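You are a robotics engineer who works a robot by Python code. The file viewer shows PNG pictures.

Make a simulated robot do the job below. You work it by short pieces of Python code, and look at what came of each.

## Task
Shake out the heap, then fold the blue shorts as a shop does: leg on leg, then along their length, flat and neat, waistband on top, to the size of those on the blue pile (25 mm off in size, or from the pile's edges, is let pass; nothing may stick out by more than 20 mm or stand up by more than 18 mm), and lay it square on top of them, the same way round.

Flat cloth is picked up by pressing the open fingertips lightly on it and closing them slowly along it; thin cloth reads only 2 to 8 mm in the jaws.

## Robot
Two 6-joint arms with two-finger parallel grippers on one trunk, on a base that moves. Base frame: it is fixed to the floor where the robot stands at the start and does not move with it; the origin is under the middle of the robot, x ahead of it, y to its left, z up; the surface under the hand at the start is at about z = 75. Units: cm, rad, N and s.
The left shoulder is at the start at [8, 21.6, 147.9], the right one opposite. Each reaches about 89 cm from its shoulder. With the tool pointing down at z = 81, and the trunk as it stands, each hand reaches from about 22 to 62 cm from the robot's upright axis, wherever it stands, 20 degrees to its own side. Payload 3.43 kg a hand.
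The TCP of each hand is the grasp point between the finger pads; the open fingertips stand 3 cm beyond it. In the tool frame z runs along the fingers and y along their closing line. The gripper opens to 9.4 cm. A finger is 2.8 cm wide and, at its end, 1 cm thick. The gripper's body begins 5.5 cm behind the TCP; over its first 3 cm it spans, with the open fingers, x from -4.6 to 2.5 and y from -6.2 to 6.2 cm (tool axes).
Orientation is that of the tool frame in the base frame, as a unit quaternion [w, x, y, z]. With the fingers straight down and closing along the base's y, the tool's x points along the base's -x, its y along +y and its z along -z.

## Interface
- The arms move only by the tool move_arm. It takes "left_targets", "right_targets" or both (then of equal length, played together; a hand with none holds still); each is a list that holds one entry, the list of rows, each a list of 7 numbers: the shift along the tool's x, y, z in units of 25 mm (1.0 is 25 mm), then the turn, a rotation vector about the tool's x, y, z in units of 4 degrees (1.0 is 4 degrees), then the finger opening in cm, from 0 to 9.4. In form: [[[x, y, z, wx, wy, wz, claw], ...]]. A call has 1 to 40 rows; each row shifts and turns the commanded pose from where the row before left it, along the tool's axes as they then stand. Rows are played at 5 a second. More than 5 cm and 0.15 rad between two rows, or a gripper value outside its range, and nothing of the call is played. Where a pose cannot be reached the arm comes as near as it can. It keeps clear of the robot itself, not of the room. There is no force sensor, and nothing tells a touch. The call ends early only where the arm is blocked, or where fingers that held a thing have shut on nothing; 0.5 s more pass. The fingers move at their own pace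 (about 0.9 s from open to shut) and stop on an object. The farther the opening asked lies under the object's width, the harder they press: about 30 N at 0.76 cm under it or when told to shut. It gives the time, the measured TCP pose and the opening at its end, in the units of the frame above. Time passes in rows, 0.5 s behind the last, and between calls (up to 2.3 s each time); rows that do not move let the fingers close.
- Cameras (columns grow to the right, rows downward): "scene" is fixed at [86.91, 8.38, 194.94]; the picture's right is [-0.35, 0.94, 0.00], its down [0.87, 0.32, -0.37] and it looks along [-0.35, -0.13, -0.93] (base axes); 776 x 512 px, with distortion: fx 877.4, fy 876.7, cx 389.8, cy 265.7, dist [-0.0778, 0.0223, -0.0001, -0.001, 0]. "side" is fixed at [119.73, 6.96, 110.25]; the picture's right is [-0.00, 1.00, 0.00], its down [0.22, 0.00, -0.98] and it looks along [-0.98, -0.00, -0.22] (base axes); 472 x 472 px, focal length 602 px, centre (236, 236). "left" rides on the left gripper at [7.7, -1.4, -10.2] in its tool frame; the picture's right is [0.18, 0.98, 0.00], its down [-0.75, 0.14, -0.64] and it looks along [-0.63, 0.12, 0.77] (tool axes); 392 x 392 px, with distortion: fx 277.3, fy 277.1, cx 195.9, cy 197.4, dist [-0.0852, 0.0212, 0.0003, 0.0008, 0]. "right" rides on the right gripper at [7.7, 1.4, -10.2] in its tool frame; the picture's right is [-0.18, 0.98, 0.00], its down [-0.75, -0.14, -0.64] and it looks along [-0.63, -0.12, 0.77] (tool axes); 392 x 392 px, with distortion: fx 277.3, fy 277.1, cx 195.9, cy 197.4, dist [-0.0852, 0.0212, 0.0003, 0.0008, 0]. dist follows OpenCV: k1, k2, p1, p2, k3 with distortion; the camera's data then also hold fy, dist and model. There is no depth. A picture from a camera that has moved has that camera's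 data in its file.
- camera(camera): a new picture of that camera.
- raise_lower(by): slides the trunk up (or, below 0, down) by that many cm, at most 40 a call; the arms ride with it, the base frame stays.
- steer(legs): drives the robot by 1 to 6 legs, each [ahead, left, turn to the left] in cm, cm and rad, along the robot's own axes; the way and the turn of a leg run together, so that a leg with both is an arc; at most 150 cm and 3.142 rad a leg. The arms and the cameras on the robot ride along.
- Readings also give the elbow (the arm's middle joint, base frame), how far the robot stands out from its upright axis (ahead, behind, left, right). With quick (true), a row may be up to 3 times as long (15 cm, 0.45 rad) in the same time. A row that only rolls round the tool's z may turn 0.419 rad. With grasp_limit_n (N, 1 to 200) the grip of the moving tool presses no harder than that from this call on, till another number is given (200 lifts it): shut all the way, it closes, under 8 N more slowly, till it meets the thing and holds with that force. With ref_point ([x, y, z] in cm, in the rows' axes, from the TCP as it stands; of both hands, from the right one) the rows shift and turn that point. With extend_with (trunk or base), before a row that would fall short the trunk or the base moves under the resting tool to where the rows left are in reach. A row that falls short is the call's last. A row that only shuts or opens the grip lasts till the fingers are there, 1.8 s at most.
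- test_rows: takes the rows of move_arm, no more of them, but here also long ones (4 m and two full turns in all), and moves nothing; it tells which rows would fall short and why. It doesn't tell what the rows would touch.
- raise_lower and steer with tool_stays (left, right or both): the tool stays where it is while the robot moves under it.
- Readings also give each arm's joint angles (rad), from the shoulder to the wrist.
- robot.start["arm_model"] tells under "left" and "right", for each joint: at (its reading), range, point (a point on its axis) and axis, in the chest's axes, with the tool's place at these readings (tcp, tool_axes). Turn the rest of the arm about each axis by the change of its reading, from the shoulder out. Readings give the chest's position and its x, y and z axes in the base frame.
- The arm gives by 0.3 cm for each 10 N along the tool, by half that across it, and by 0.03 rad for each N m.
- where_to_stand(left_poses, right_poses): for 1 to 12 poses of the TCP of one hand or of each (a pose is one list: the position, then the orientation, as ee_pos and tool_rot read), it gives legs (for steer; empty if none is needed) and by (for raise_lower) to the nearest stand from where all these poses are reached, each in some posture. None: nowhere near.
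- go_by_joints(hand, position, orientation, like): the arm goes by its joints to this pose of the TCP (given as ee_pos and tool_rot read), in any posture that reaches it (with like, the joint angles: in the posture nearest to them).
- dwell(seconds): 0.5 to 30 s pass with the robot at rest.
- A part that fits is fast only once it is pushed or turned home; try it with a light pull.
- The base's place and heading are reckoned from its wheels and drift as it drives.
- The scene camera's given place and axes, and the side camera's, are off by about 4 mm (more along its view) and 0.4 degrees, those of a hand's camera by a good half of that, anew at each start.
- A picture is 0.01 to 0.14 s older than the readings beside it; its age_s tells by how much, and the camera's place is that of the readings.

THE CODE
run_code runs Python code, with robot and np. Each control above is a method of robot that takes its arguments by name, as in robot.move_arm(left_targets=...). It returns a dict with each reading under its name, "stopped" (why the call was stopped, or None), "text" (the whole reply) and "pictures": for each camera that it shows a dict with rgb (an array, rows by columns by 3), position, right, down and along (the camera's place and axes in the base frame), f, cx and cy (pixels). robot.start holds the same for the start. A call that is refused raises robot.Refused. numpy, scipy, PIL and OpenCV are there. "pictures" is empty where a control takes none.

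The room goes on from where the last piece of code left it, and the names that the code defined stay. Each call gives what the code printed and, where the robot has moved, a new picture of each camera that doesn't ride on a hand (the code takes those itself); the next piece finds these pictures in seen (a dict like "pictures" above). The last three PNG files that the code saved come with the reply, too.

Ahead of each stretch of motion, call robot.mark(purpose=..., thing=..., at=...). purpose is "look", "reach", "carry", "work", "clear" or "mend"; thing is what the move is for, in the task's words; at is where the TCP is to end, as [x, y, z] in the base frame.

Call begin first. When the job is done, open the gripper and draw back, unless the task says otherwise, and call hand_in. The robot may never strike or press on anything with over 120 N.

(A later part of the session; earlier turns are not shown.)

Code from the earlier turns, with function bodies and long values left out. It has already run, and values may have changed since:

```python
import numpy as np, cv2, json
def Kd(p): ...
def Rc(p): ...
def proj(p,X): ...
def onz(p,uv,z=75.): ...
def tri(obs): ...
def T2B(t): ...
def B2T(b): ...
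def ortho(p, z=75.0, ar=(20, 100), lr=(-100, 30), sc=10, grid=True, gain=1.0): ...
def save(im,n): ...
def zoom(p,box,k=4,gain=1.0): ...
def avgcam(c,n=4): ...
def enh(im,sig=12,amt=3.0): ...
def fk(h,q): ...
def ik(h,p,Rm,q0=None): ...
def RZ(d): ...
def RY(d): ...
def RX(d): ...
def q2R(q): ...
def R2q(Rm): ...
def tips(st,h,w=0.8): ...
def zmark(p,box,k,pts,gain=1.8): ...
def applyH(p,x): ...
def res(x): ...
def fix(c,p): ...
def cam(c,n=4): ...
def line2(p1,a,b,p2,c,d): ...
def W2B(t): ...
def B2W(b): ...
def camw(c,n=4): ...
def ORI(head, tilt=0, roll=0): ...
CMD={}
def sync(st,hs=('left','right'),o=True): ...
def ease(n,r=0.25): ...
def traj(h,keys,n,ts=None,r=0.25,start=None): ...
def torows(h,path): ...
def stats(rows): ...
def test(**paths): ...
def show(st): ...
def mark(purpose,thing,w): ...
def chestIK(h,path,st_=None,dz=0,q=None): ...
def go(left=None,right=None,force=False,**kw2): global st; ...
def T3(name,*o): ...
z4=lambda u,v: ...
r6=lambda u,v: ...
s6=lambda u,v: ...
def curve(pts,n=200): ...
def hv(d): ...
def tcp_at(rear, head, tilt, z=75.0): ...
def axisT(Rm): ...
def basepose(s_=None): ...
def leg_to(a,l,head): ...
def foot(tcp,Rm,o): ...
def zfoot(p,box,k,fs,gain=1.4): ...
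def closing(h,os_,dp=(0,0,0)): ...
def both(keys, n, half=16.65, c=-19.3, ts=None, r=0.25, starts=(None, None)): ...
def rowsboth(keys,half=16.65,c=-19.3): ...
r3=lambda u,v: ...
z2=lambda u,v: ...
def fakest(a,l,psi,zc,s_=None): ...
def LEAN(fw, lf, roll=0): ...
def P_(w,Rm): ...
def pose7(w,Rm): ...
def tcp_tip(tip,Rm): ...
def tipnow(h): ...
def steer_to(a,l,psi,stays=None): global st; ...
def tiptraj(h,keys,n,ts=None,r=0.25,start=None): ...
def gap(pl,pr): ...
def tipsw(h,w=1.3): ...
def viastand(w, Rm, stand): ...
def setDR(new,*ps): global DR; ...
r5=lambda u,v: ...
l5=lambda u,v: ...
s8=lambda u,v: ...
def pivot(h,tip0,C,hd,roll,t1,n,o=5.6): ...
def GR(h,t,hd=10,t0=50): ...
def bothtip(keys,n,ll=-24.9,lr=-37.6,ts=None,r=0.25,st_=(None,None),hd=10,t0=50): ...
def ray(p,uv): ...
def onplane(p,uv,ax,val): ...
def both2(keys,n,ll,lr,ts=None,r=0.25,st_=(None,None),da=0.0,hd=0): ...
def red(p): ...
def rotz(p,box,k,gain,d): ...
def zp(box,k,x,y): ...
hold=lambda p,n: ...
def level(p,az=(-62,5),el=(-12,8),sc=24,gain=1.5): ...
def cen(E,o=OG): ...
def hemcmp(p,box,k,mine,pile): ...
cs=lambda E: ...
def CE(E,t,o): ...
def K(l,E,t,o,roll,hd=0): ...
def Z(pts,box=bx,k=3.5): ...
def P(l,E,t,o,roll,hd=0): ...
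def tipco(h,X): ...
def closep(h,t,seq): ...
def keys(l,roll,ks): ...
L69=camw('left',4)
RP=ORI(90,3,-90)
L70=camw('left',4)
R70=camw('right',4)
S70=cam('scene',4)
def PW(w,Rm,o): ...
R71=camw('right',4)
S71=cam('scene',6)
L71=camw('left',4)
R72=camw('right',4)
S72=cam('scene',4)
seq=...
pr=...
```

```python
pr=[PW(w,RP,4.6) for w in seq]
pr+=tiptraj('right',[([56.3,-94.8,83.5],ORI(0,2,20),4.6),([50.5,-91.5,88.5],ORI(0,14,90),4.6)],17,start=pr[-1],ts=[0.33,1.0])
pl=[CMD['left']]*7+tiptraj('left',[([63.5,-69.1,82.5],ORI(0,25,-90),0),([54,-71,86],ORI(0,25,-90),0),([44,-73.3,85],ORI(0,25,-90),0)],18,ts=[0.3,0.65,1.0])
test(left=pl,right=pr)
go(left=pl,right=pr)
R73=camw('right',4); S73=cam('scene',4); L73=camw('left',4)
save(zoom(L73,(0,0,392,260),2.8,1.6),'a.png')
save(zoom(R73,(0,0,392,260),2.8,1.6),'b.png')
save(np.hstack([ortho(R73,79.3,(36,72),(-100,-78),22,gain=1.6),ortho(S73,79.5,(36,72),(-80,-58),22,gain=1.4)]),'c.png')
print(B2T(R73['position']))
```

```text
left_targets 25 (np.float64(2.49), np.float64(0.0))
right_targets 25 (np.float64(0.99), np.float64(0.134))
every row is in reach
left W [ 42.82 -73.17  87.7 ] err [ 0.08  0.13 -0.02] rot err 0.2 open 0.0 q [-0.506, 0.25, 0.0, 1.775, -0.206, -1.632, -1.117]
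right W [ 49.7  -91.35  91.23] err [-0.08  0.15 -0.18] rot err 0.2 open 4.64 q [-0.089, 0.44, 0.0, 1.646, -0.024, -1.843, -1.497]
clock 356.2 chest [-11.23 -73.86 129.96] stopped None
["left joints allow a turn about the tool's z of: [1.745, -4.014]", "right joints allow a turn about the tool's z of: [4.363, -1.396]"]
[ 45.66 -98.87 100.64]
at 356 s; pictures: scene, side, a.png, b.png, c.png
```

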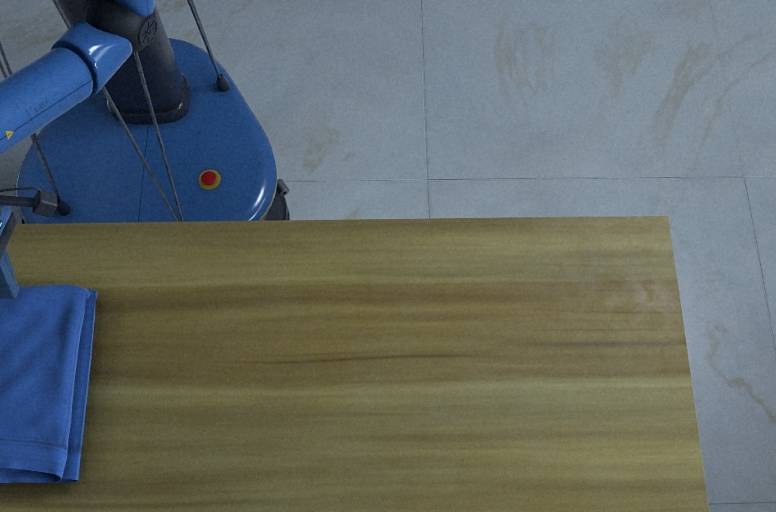

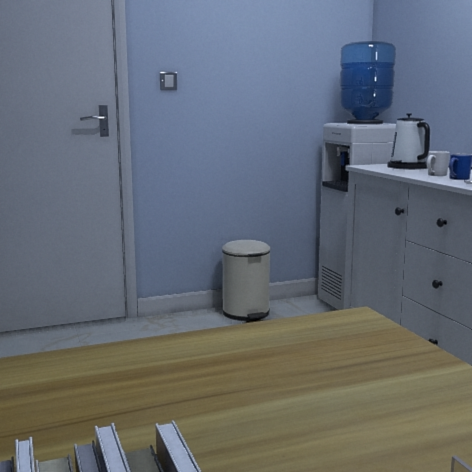

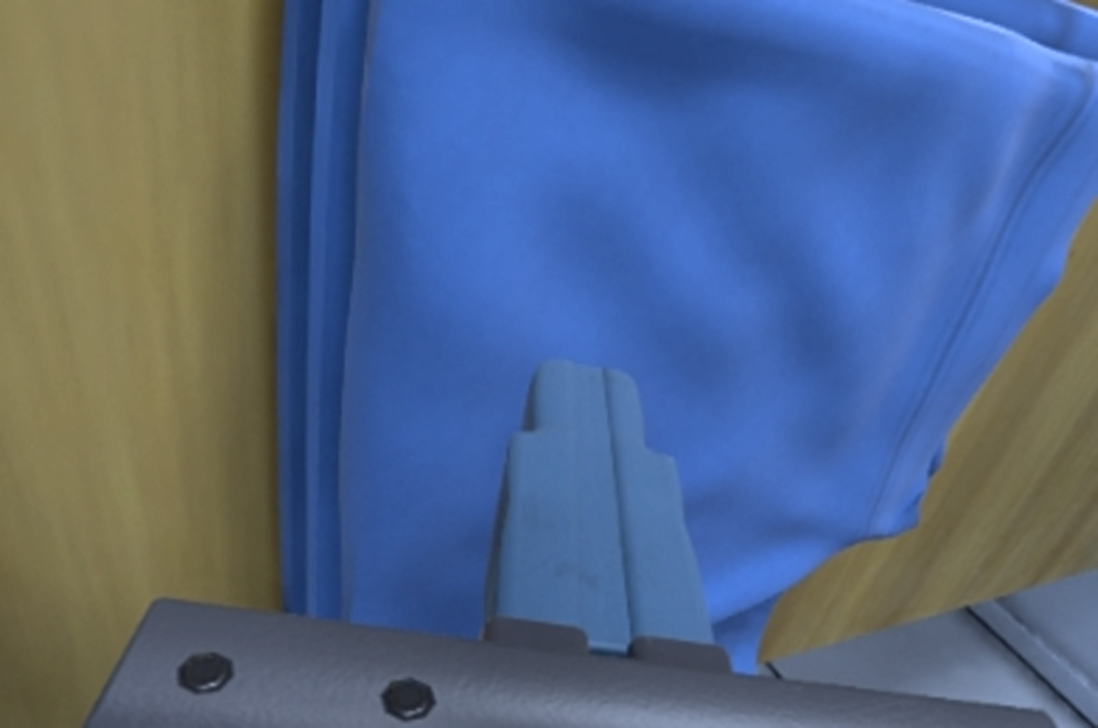

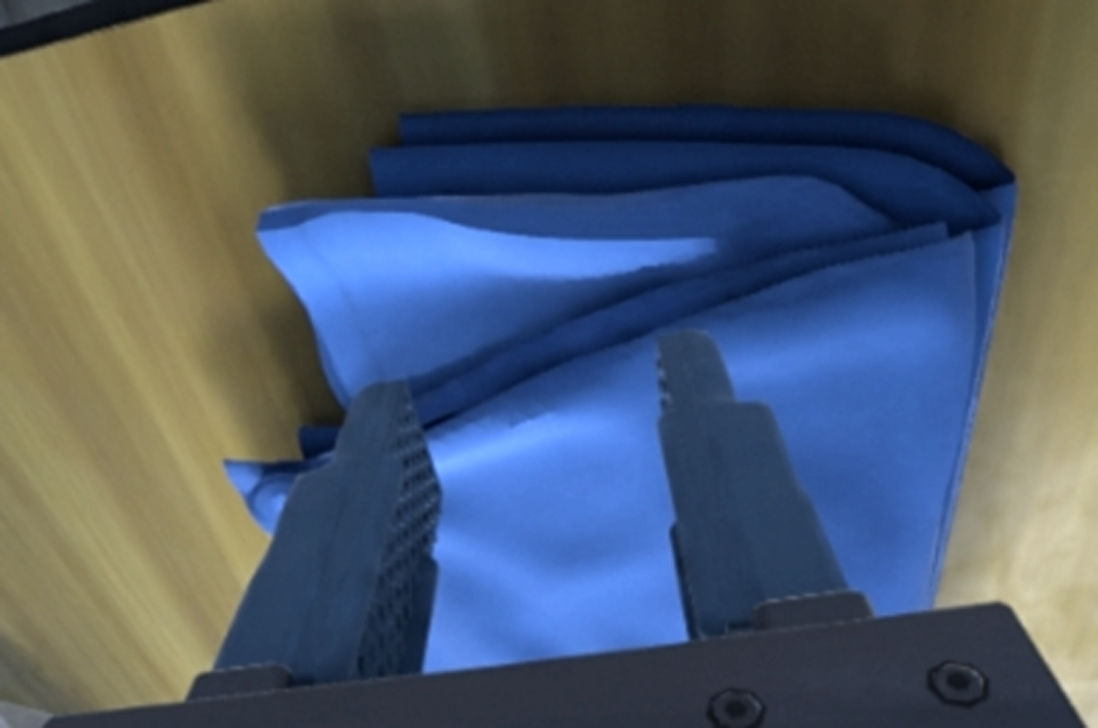

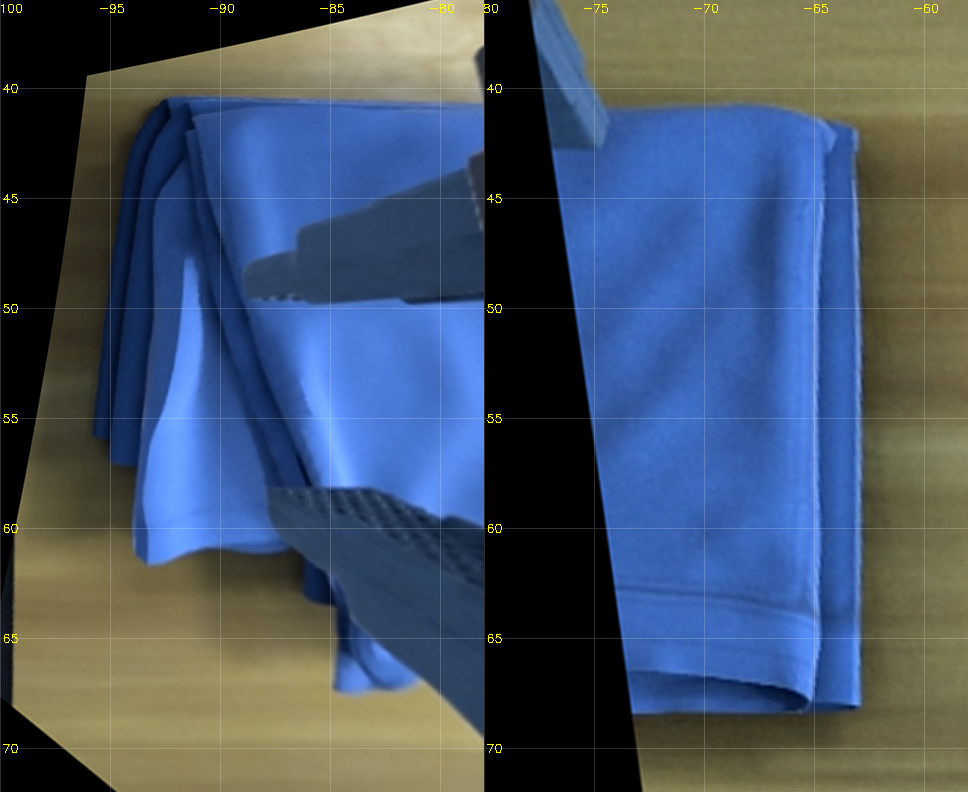

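```python
R25=ORI(0,25,-90)
pl=[PW([43.9,-73.4,z],R25,0) for z in (84.3,83.0,81.7,80.7,80.0,79.6,79.45,79.7,80.6)]
pl+=tiptraj('left',[([42.8,-72.8,83.8],ORI(0,29,-90),0.0),([37,-68.5,85.3],ORI(-3,56,-90),3.0),([33,-66,81.2],ORI(-8,86,-90),6)],16,start=pl[-1],ts=[0.25,0.6,1.0])
test(left=pl)
for p,Rm,o in pl[9:]:
    t=B2W(p+3*Rm[:,2]); d=B2T(Rm[:,2]); n=np.array([-d[2],0,d[0]]); print(t,t-n*(o/2+1))
mark('work','the blue shorts: pat the fold flat',[42.6,-73.4,82.2])
go(left=pl)
L74=camw('left',6); R74=camw('right',4); S74=cam('scene',4)
save(level(L74,(-58,-8),(-8,6),24),'a.png')
save(np.hstack([ortho(R74,79.3,(36,72),(-100,-78),22,gain=1.6),ortho(S74,79.5,(36,72),(-80,-58),22,gain=1.4)]),'c.png')
print(B2T(L74['position']))
```

```text
left_targets 25 (np.float64(2.13), np.float64(0.104))
every row is in reach
[ 43.88 -73.39  81.03] [ 42.98 -73.39  80.6 ]
[ 43.79 -73.34  81.67] [ 42.89 -73.34  81.23]
[ 43.57 -73.23  82.47] [ 42.68 -73.23  82.02]
[ 43.18 -73.01  83.31] [ 42.29 -73.01  82.84]
[ 42.64 -72.7   83.93] [ 41.71 -72.7   83.38]
[ 41.62 -71.97  84.41] [ 40.49 -71.97  83.57]
[ 40.19 -70.87  84.83] [ 38.9  -70.87  83.66]
[ 38.65 -69.7   85.14] [ 37.27 -69.7   83.59]
[ 37.31 -68.71  85.29] [ 35.91 -68.71  83.34]
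[ 36.33 -68.06  85.21] [ 34.99 -68.06  82.87]
[ 35.44 -67.46  84.79] [ 34.21 -67.46  82.07]
[ 34.62 -66.93  84.06] [ 33.58 -66.93  80.97]
[ 33.95 -66.52  83.18] [ 33.14 -66.52  79.75]
[ 33.49 -66.25  82.35] [ 32.9  -66.25  78.67]
[ 33.18 -66.09  81.67] [ 32.77 -66.09  77.82]
[ 33.  -66.   81.2] [ 32.72 -66.    77.25]
left W [ 30.1  -65.48  81.37] err [ 0.06  0.1  -0.04] rot err 0.3 open 6.04 q [-0.661, -0.456, 0.0, 1.724, -1.937, -0.56, 0.468]
right W [ 49.67 -91.36  91.25] err [-0.1   0.14 -0.16] rot err 0.2 open 4.64 q [-0.089, 0.44, 0.0, 1.646, -0.026, -1.843, -1.496]
clock 361.9 chest [-11.27 -73.84 129.96] stopped None
["left joints allow a turn about the tool's z of: [3.491, -2.443]"]
[ 20.83 -56.33  80.15]
at 362 s; pictures: scene, side, a.png, c.png
```

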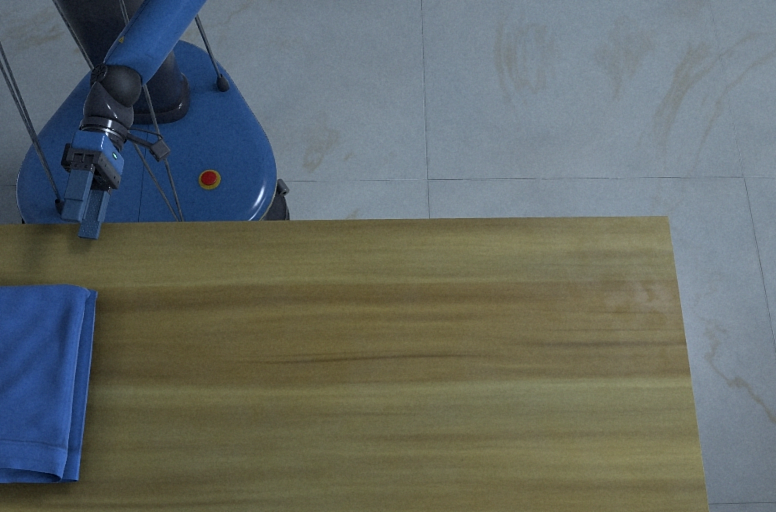

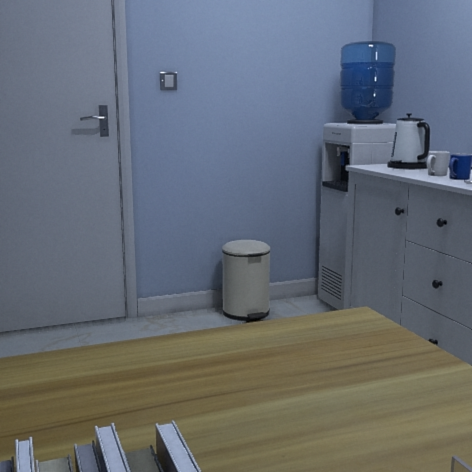

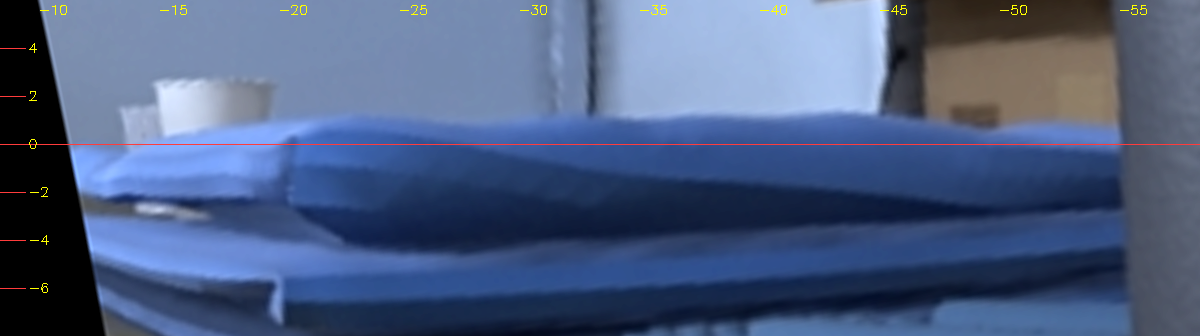

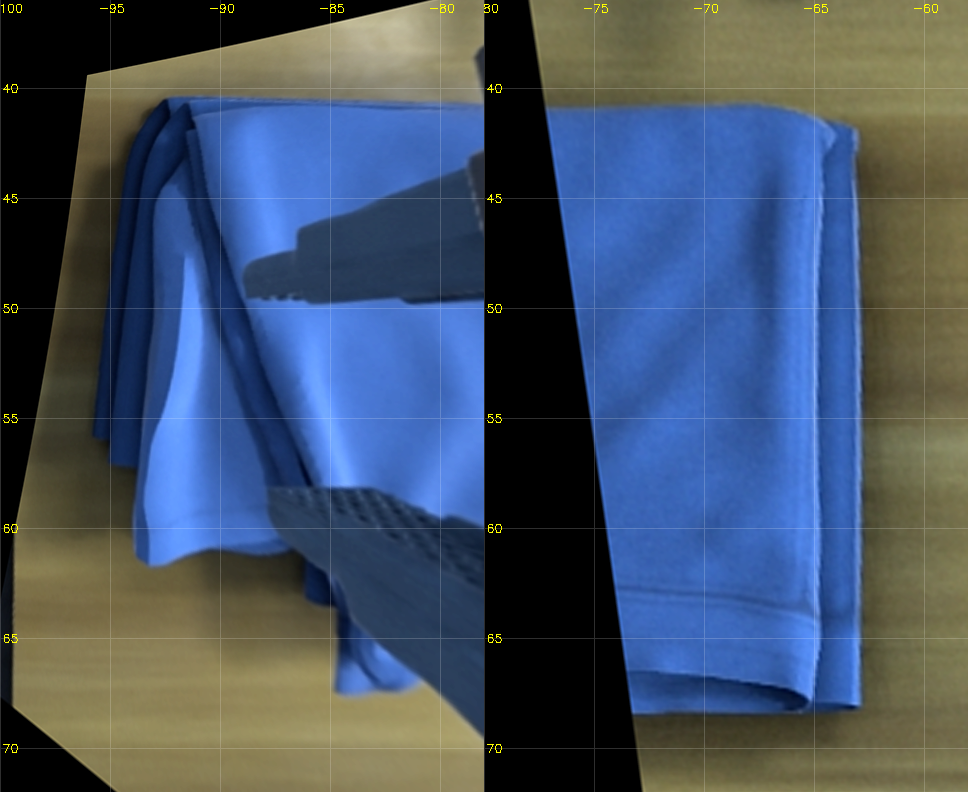

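```python
L74b=camw('left',12)
def lv(p,az,el,sc):
    im=level(p,az,el,sc,gain=1.0).astype(float)
    return np.clip((im-np.array([30,50,100]))*2.6,0,255).astype(np.uint8)
save(np.vstack([lv(L74b,(-34,-10),(-4,4),48),lv(L74b,(-56,-32),(-4,4),48)]),'a.png')
save(np.vstack([lv(L69,(-34,-10),(-4,4),48),lv(L69,(-56,-32),(-4,4),48)]),'b.png')
```

```text
at 362 s; pictures: a.png, b.png
```

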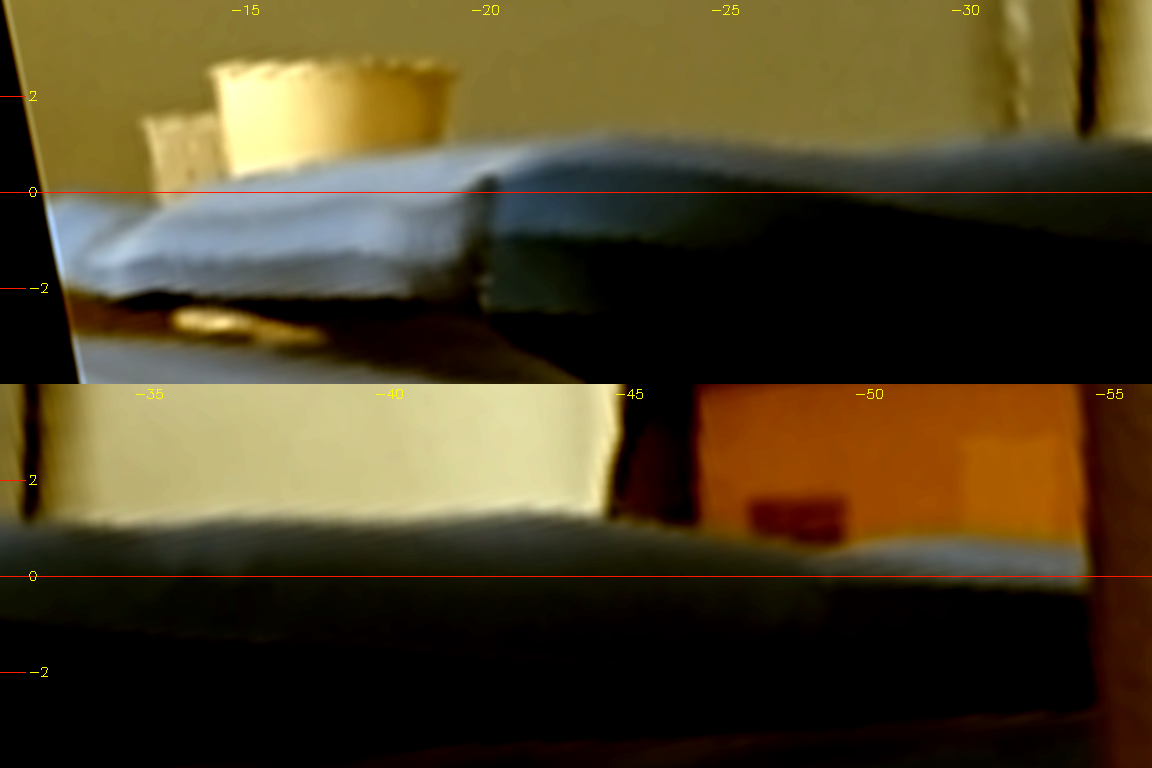

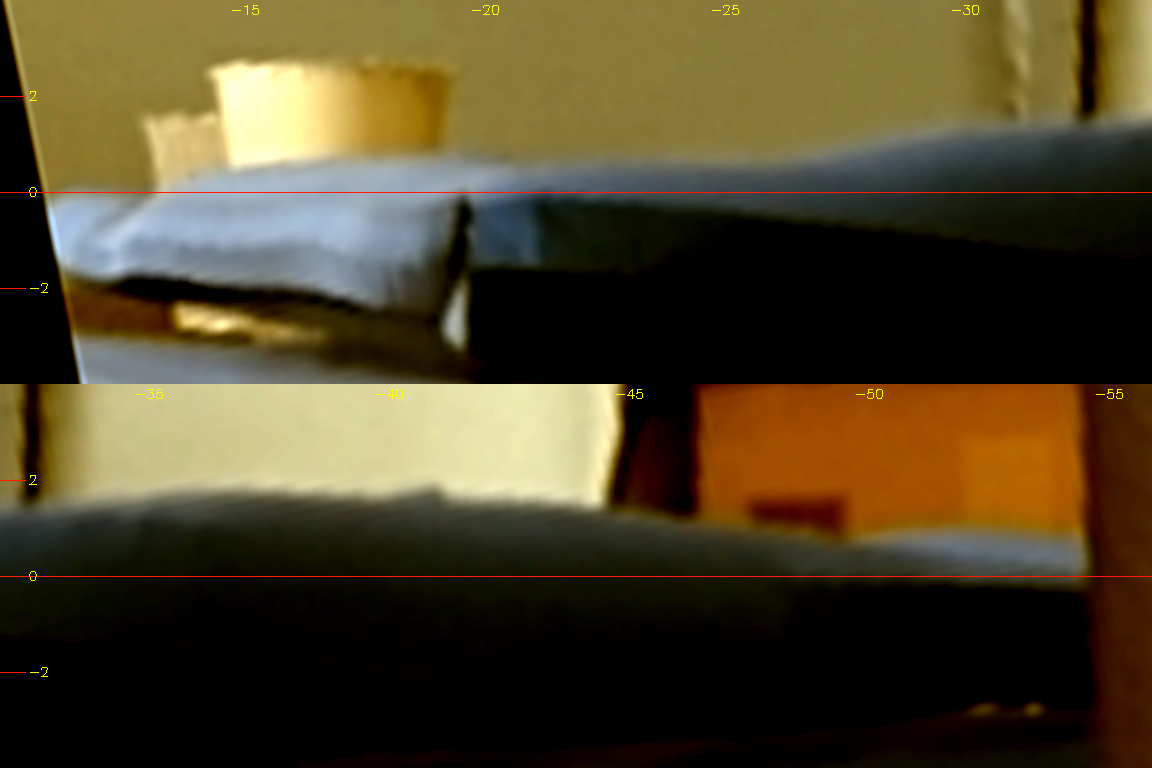

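```python
pl=tiptraj('left',[([31.5,-65,87.0],ORI(-10,80,-90),6)],8)
test(left=pl)
mark('clear','the blue shorts on the pile',[28.6,-64.5,87.5])
go(left=pl)
L75=camw('left',12); R75=camw('right',8)
print(B2T(L75['position']))
save(level(L75,(-56,-8),(-20,-2),24),'a.png')
save(zoom(R75,(60,40,260,200),5.5,1.6),'b.png')
```

```text
left_targets 8 (np.float64(0.98), np.float64(0.017))
every row is in reach
left W [ 28.59 -64.3   87.52] err [-0.    0.18 -0.  ] rot err 0.3 open 6.04 q [-0.611, -0.578, 0.0, 2.061, -1.346, -0.44, -0.162]
right W [ 49.67 -91.35  91.25] err [-0.11  0.15 -0.16] rot err 0.2 open 4.64 q [-0.089, 0.44, 0.0, 1.646, -0.026, -1.843, -1.496]
clock 363.9 chest [-11.27 -73.84 129.96] stopped None
["left joints allow a turn about the tool's z of: [2.793, -3.142]"]
[ 19.56 -54.81  87.4 ]
at 364 s; pictures: scene, side, a.png, b.png
```

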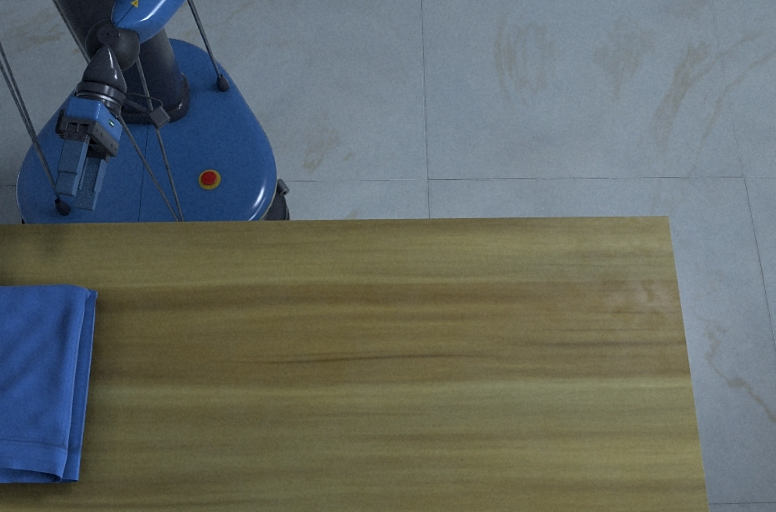

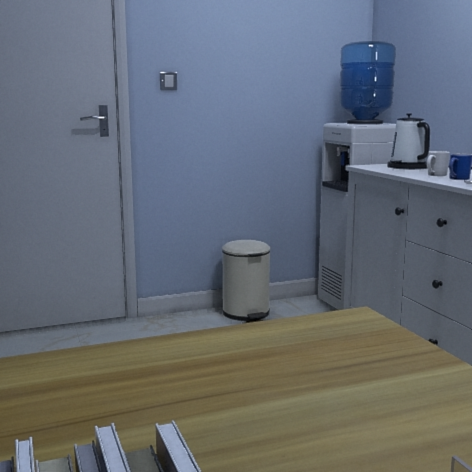

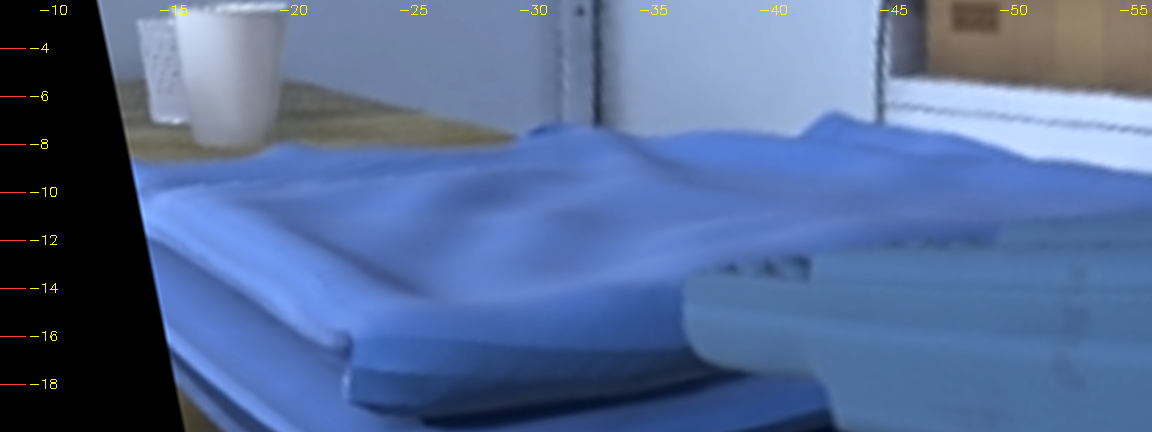

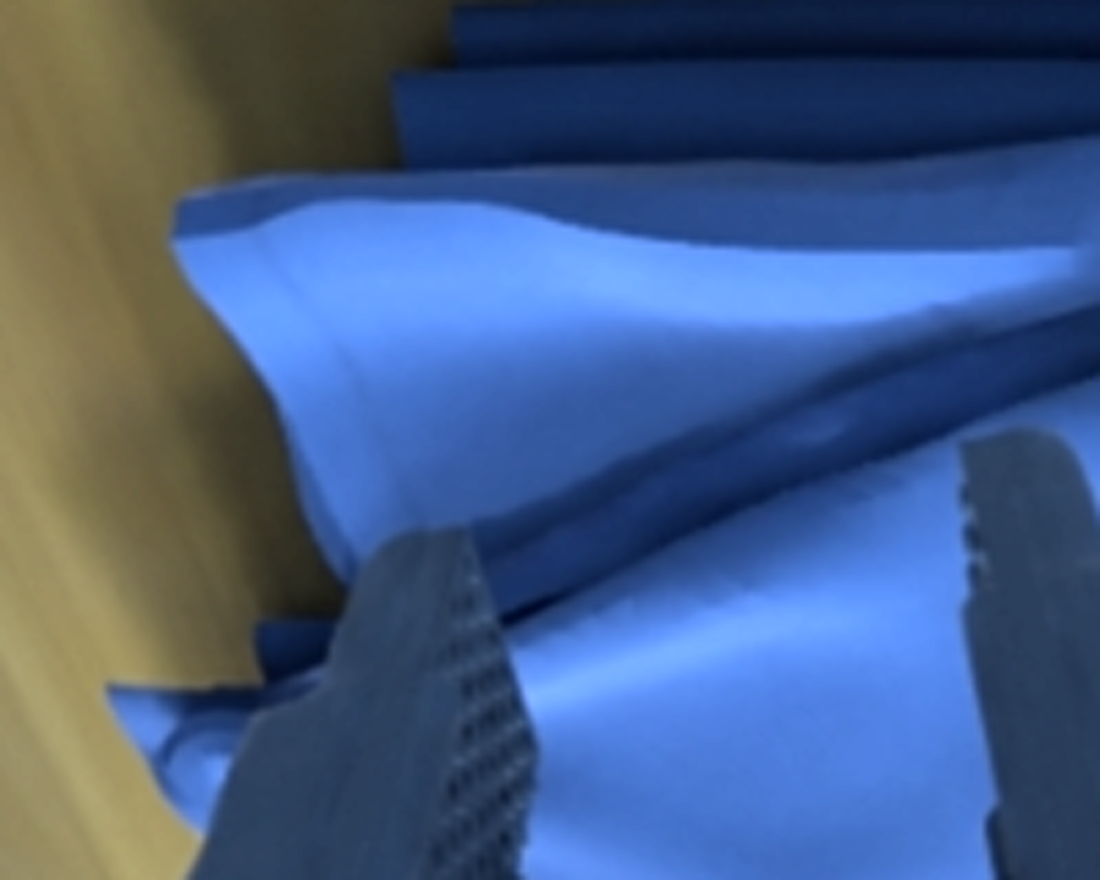

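```python
bR=(60,40,260,200)
c=B2T(L75['position'])
def azel(X): 
    d=X-c; return np.c_[np.degrees(np.arctan2(d[:,1],d[:,0])),np.degrees(np.arctan2(d[:,2],np.hypot(d[:,0],d[:,1])))+0.25]
for z in(80.4,80.9):
    X=onplane(R75,[zp(bR,5.5,x,y) for x,y in[(520,690),(650,640),(800,590),(950,520),(178,238),(350,205),(700,245),(200,750)]],2,z)
    print(z); print(np.c_[X,azel(X)])
save(lv(L75,(-56,-28),(-12,-4),42),'a.png')
Xs=T3('hem tip',(R75,zp(bR,5.5,175,238)),(L75,proj(L75,L75['position']+T2B(np.array([[np.cos(np.radians(-42.6)),np.sin(np.radians(-42.6)),np.tan(np.radians(-6.75))]]))*30)[0]))
```

```text
80.4
[[ 57.49 -85.2   80.4  -38.69  -7.95]
 [ 54.82 -86.14  80.4  -41.62  -8.19]
 [ 52.09 -86.99  80.4  -44.68  -8.45]
 [ 49.6  -88.1   80.4  -47.93  -8.62]
 [ 60.72 -93.55  80.4  -43.26  -6.81]
 [ 57.68 -93.66  80.4  -45.54  -7.08]
 [ 52.6  -92.5   80.4  -48.76  -7.7 ]
 [ 64.84 -83.95  80.4  -32.76  -7.16]]
80.9
[[ 57.19 -85.53  80.9  -39.22  -7.37]
 [ 54.59 -86.46  80.9  -42.09  -7.59]
 [ 51.93 -87.28  80.9  -45.08  -7.82]
 [ 49.5  -88.36  80.9  -48.25  -7.97]
 [ 60.35 -93.68  80.9  -43.62  -6.33]
 [ 57.38 -93.78  80.9  -45.85  -6.57]
 [ 52.42 -92.66  80.9  -49.03  -7.14]
 [ 64.36 -84.31  80.9  -33.36  -6.66]]
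hem tip [ 61.06 -93.34  80.49] [0.34, 0.34]
at 364 s; pictures: a.png
```

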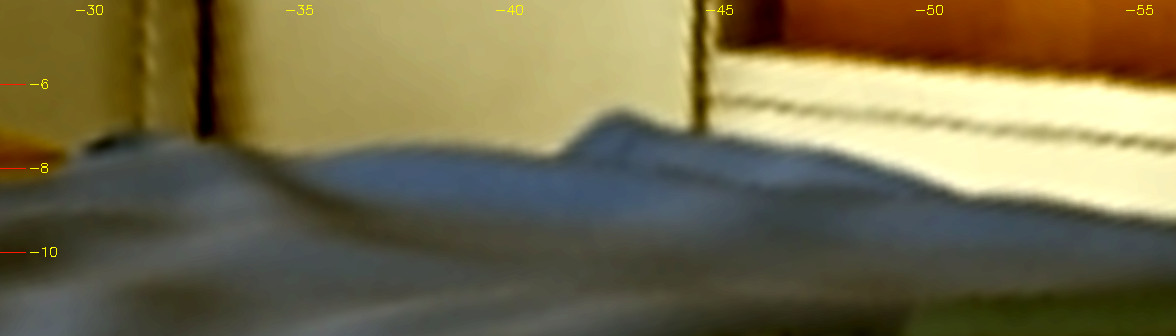

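```python
RQ=ORI(0,0,110)
pr=tiptraj('right',[([57.3,-85.0,85.0],ORI(0,2,108),7.0),([58.1,-84.2,81.8],RQ,7.0),([58.1,-84.3,79.15],RQ,7.0)],16,ts=[0.52,0.72,1.0])
pr+=[PW([58.1,-84.3,z],RQ,7.0) for z in (79.35,80.2)]
pr+=tiptraj('right',[([56.5,-85,84.5],ORI(0,5,106),7.0),([43,-88.5,92],ORI(0,27,90),7.0)],14,start=pr[-1],ts=[0.35,1.0])
test(right=pr)
for p,Rm,o in pr: print(B2W(p+3*Rm[:,2]),end=' ')
mark('work','the blue shorts: pat the right edge flat',[58.1,-84.3,82.15])
go(right=pr[:18])
mark('clear','the blue shorts on the pile',[41.6,-88.5,94.7])
go(right=pr[18:])
L76=camw('left',12); R76=camw('right',8); S76=cam('scene',6)
save(np.vstack([lv(L75,(-56,-28),(-12,-4),42),lv(L76,(-56,-28),(-12,-4),42)]),'a.png')
save(zoom(R76,(0,0,392,260),2.8,1.6),'b.png')
save(np.hstack([ortho(R76,79.3,(36,72),(-100,-74),22,gain=1.6),ortho(S76,79.5,(36,72),(-80,-58),22,gain=1.4)]),'c.png')
```

```text
right_targets 32 (np.float64(2.6), np.float64(0.064))
every row is in reach
[ 51.01 -91.01  88.49] [ 51.77 -90.29  88.41] [ 52.74 -89.37  88.23] [ 53.85 -88.32  87.87] [ 54.93 -87.29  87.33] [ 55.85 -86.4   86.69] [ 56.61 -85.68  85.96] [ 57.18 -85.12  85.2 ] [ 57.62 -84.68  84.21] [ 57.98 -84.32  82.82] [ 58.1  -84.2   81.67] [ 58.1  -84.2   80.79] [ 58.1  -84.22  80.08] [ 58.1  -84.24  79.61] [ 58.1  -84.27  79.31] [ 58.1  -84.3   79.15] [ 58.1  -84.3   79.35] [ 58.1 -84.3  80.2] [ 58.08 -84.33  80.59] [ 57.98 -84.4   81.22] [ 57.72 -84.51  82.08] [ 57.26 -84.7   83.13] [ 56.68 -84.93  84.19] [ 55.96 -85.19  85.24] [ 54.88 -85.52  86.28] [ 53.45 -85.91  87.31] [ 51.7  -86.37  88.33] [ 49.66 -86.88  89.34] [ 47.43 -87.42  90.32] [ 45.47 -87.9   91.09] [ 43.97 -88.27  91.65] [ 43.  -88.5  92. ] left W [ 28.6  -64.32  87.52] err [ 0.    0.17 -0.  ] rot err 0.3 open 6.04 q [-0.611, -0.578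, 0.0, 2.059, -1.349, -0.44, -0.159]
right W [ 57.92 -84.2   82.98] err [-0.18  0.1  -0.22] rot err 0.3 open 6.92 q [-0.185, 0.934, 0.0, 0.506, -0.002, -1.438, -1.74]
clock 368.0 chest [-11.28 -73.85 129.96] stopped None
["right joints allow a turn about the tool's z of: [4.712, -1.222]"]
left W [ 28.61 -64.31  87.5 ] err [ 0.02  0.18 -0.02] rot err 0.3 open 6.04 q [-0.611, -0.578, 0.0, 2.059, -1.349, -0.44, -0.159]
right W [ 41.48 -88.34  94.52] err [-0.16  0.16 -0.15] rot err 0.4 open 6.92 q [-0.202, 0.171, 0.0, 2.112, -0.098, -1.82, -1.419]
clock 371.2 chest [-11.27 -73.84 129.96] stopped None
["right joints allow a turn about the tool's z of: [4.363, -1.571]"]
at 371 s; pictures: scene, side, a.png, b.png, c.png
```

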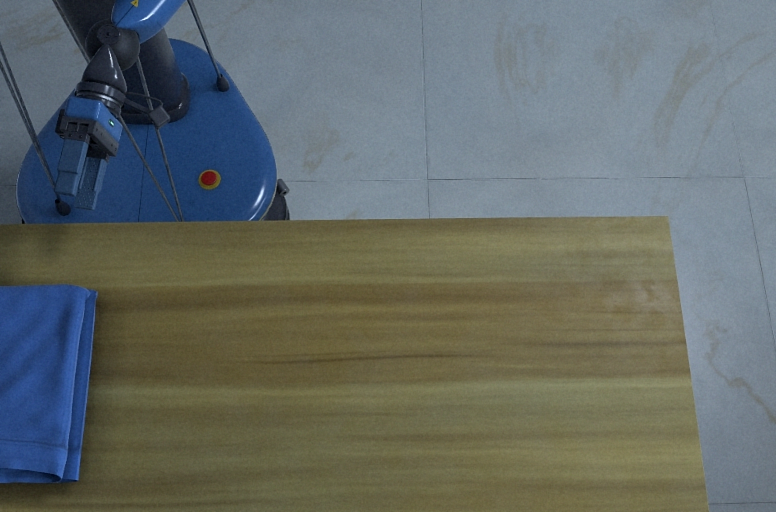

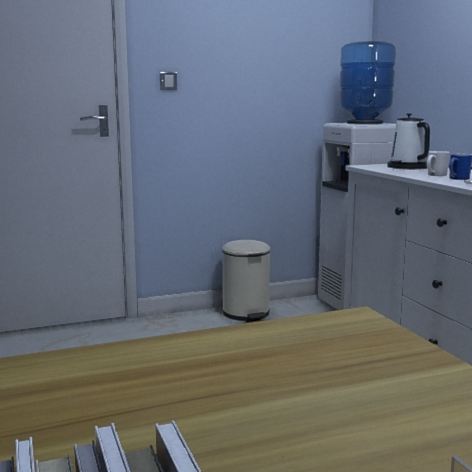

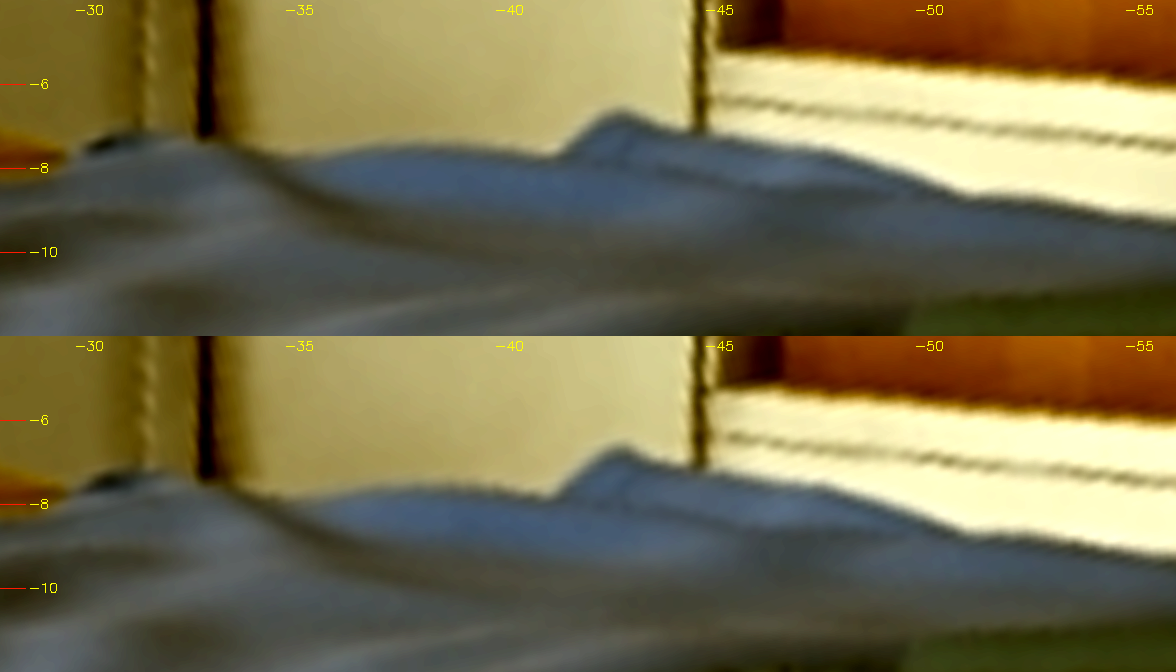

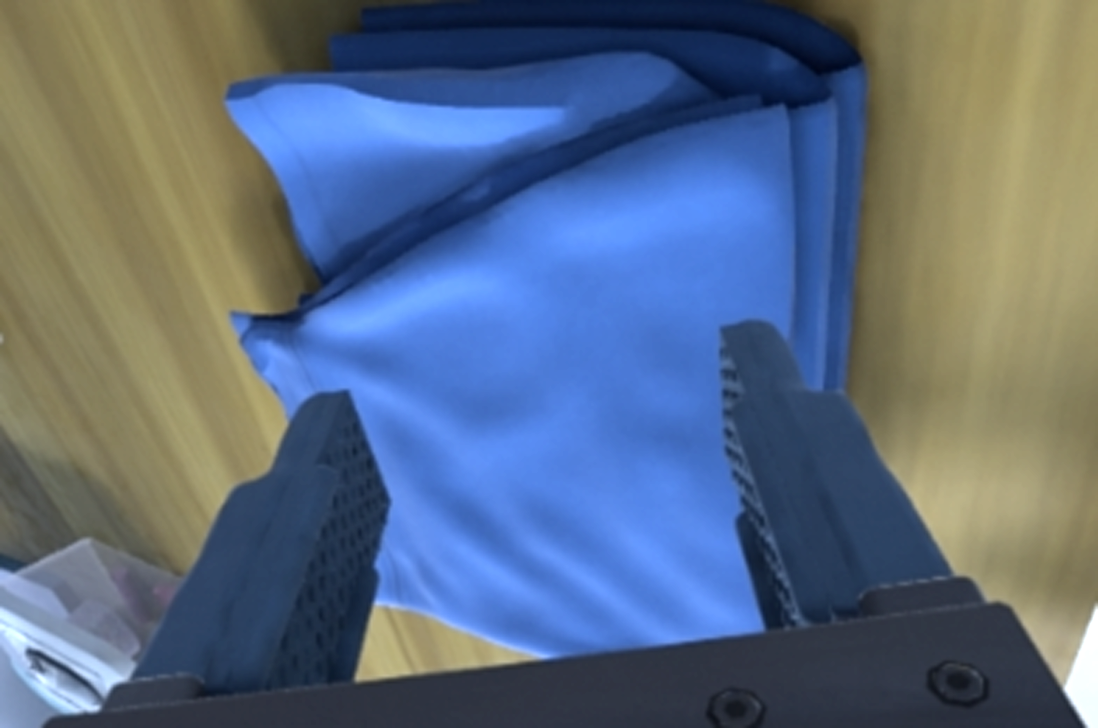

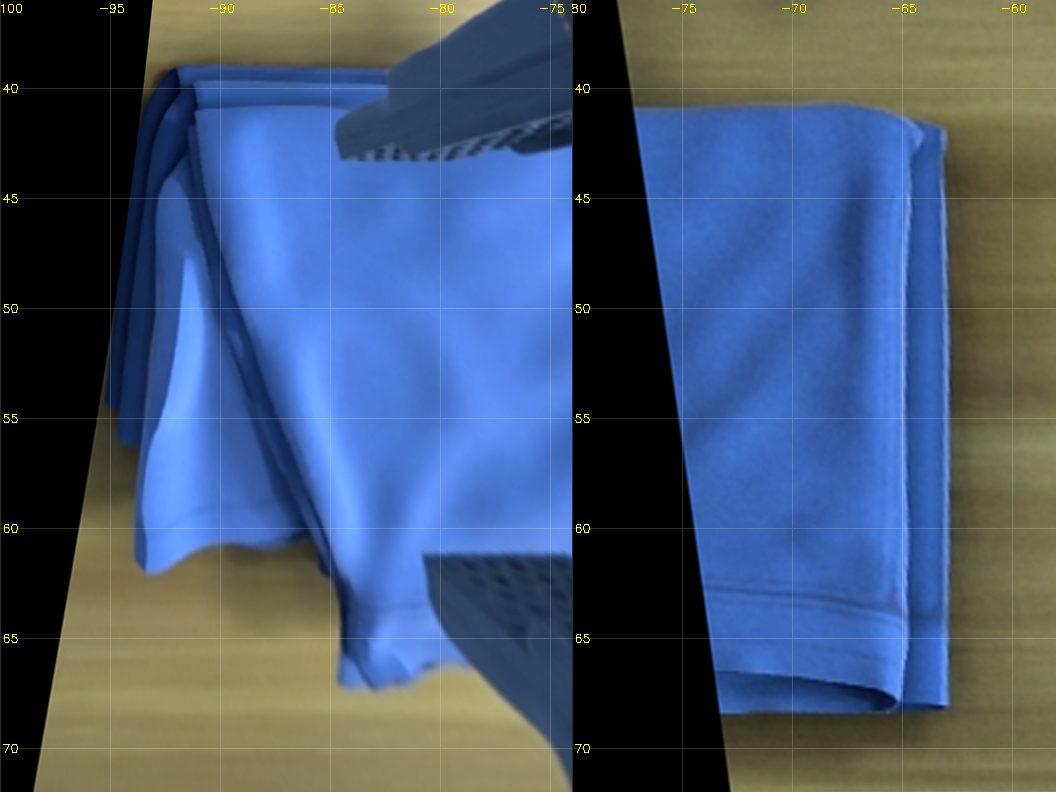

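```python
T3('hem corner top',(R75,zp(bR,5.5,175,238)),(R76,(226/2.8,99/2.8)))
T3('hem corner outer',(R75,zp(bR,5.5,178,202)),(R76,(231/2.8,85/2.8)))
T3('pile top hem',(R75,zp(bR,5.5,393,73)),(R76,(331/2.8,38/2.8)))
T3('pile low hem',(R75,zp(bR,5.5,454,8)),(R76,(362/2.8,10/2.8)))
T3('band right',(R75,zp(bR,5.5,107,686)),(R76,(230/2.8,312/2.8)))
T3('fold right',(R73,(971/2.8,234/2.8)),(R76,(785/2.8,105/2.8)))
T3('pile near right',(R73,(999/2.8,214/2.8)),(R76,(833/2.8,99/2.8)))
Sx=proj(S76,T2B(np.array([[42.2,-64.15,79.5]])))
T3('fold left',(S76,Sx[0]),(L76,proj(L76,L76['position']+T2B(np.array([[np.cos(np.radians(-22.4)),np.sin(np.radians(-22.4)),np.tan(np.radians(-17.6))]]))*30)[0]))
save(zoom(L76,(60,0,340,260),3.5,1.5),'a.png')
```

```text
hem corner top [ 61.01 -93.47  80.08] [0.0, 0.0]
hem corner outer [ 61.17 -93.84  79.46] [0.01, 0.01]
pile top hem [ 58.75 -94.47  76.03] [0.05, 0.05]
pile low hem [ 57.99 -95.09  74.72] [0.03, 0.03]
band right [ 68.58 -84.03  78.14] [0.01, 0.01]
fold right [ 41.15 -90.98  78.7 ] [0.01, 0.01]
pile near right [ 40.15 -90.76  76.91] [0.07, 0.07]
fold left [ 42.23 -64.14  79.59] [0.02, 0.02]
at 371 s; pictures: a.png
```

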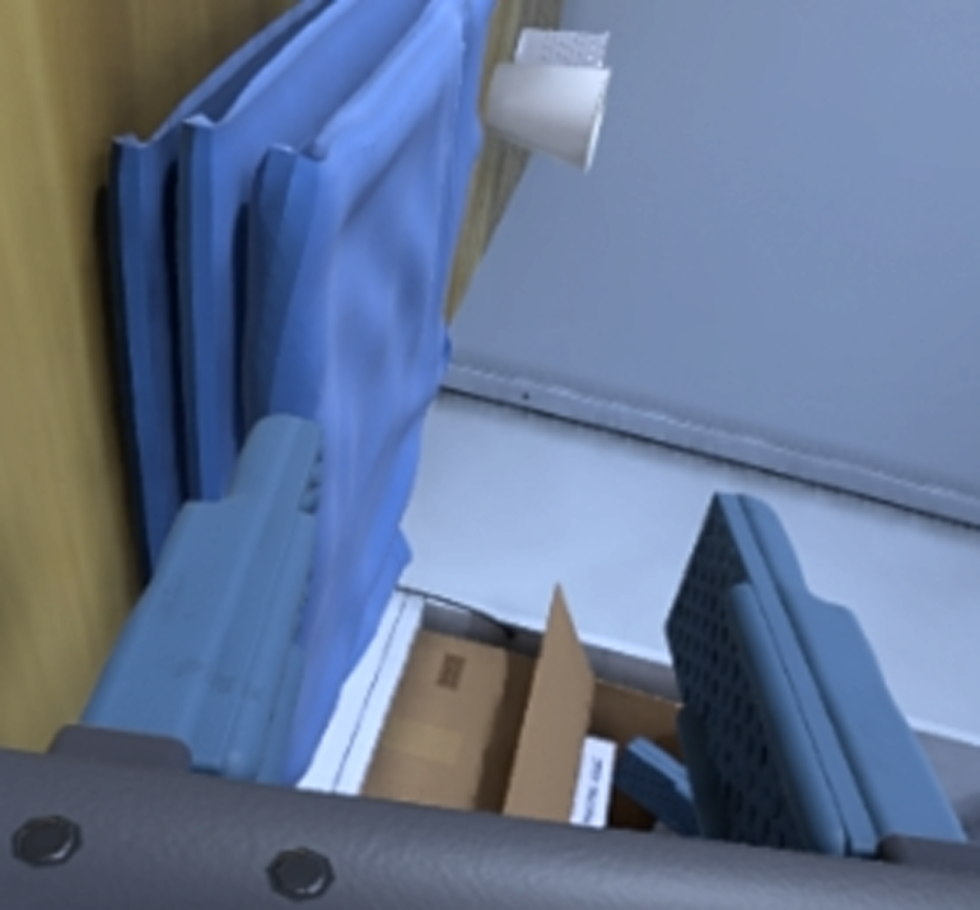

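```python
pr=tiptraj('right',[([33,-89,94],ORI(0,36,90),7.0)],8)
test(right=pr)
mark('clear','the blue shorts on the pile',[31.2,-89,96.4])
go(right=pr)
R77=camw('right',6); S77=cam('scene',6)
save(zoom(R77,(0,0,392,280),2.8,1.6),'b.png')
save(np.hstack([ortho(R77,79.3,(36,72),(-100,-74),22,gain=1.6),ortho(S77,79.5,(36,72),(-80,-58),22,gain=1.4)]),'c.png')
```

```text
right_targets 8 (np.float64(1.63), np.float64(0.024))
every row is in reach
left W [ 28.59 -64.31  87.51] err [-0.    0.17 -0.01] rot err 0.3 open 6.04 q [-0.611, -0.578, 0.0, 2.059, -1.349, -0.44, -0.159]
right W [ 31.09 -88.83  96.3 ] err [-0.15  0.17 -0.13] rot err 0.5 open 6.92 q [-0.297, -0.162, 0.0, 2.496, -0.18, -1.719, -1.361]
clock 373.3 chest [-11.29 -73.85 129.96] stopped None
["right joints allow a turn about the tool's z of: [4.363, -1.571]"]
at 373 s; pictures: scene, side, b.png, c.png
```

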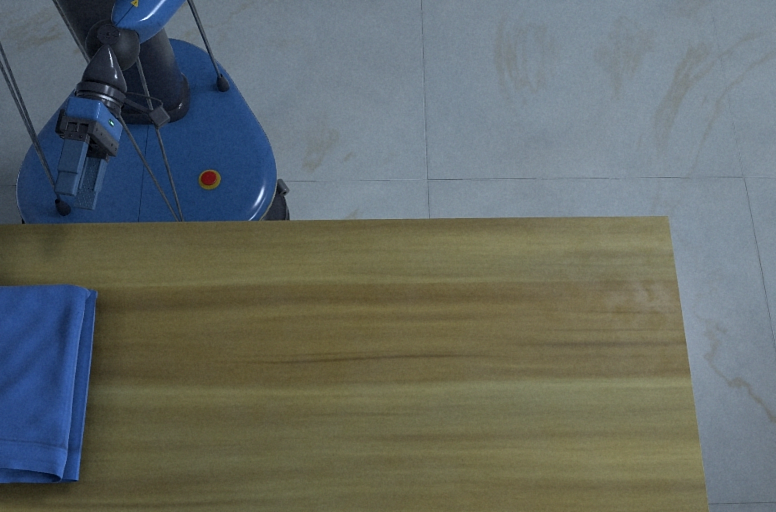

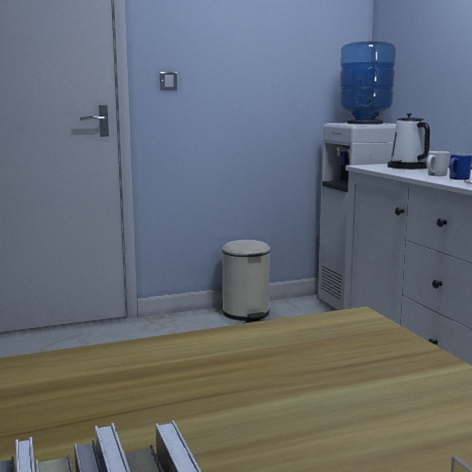

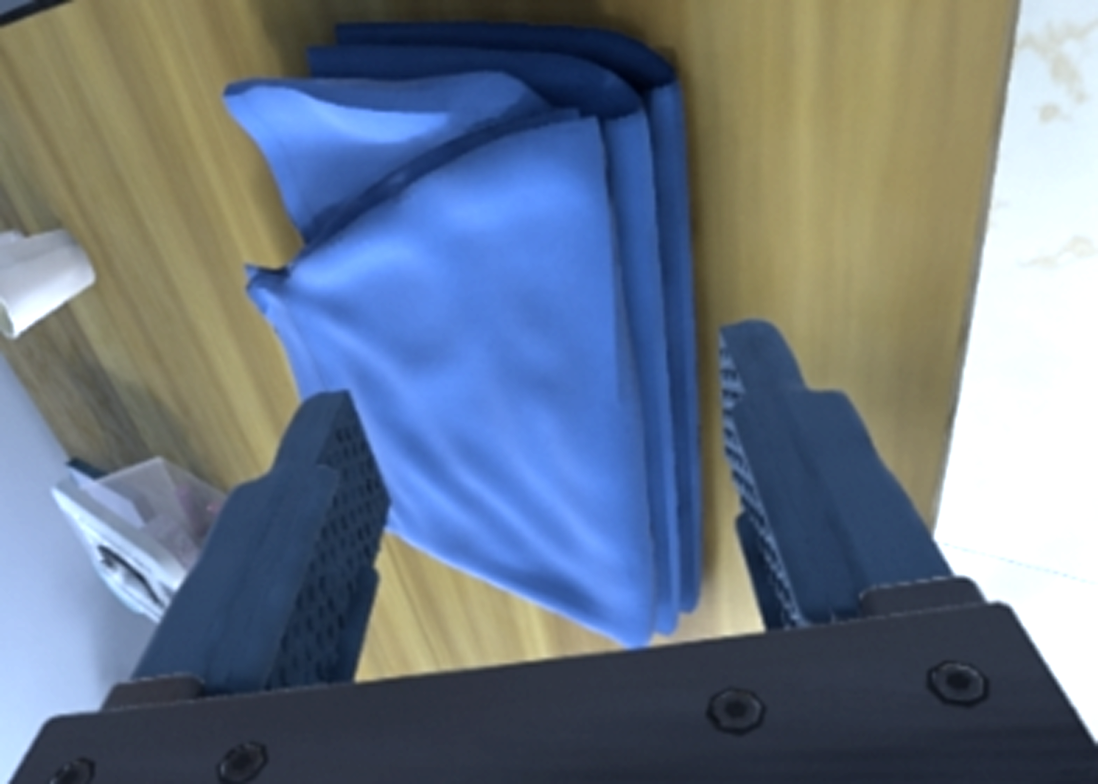

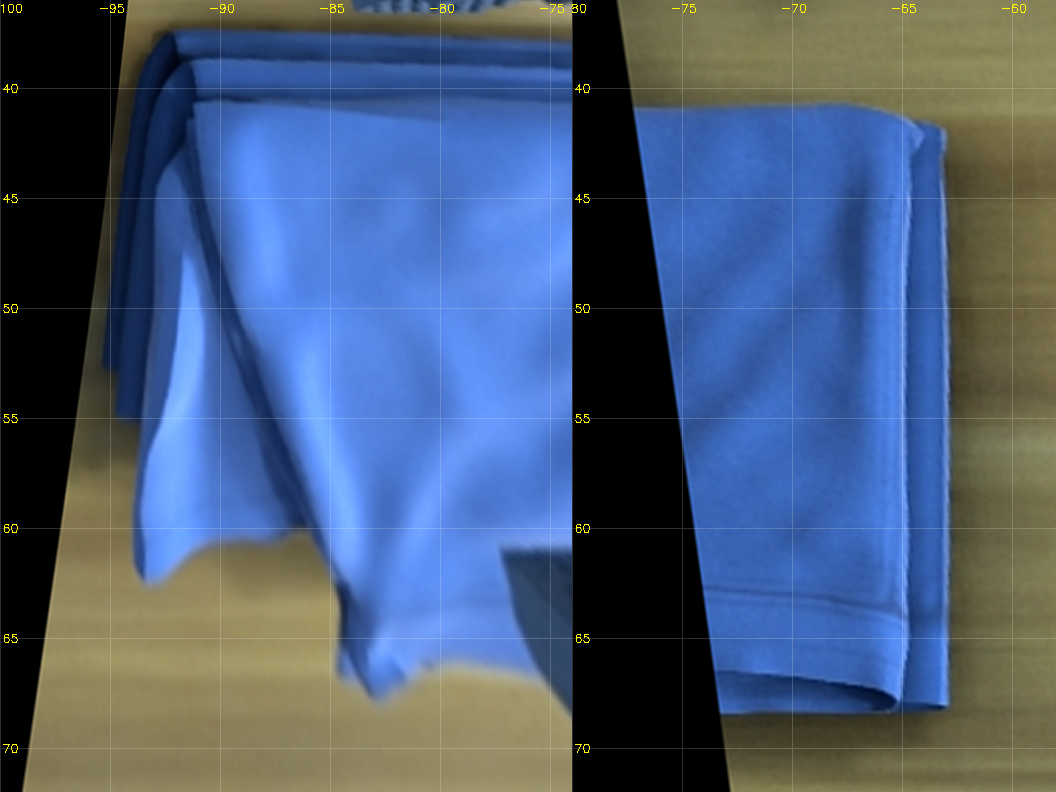

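Request:
hand_in()

```text
Handed in.
```

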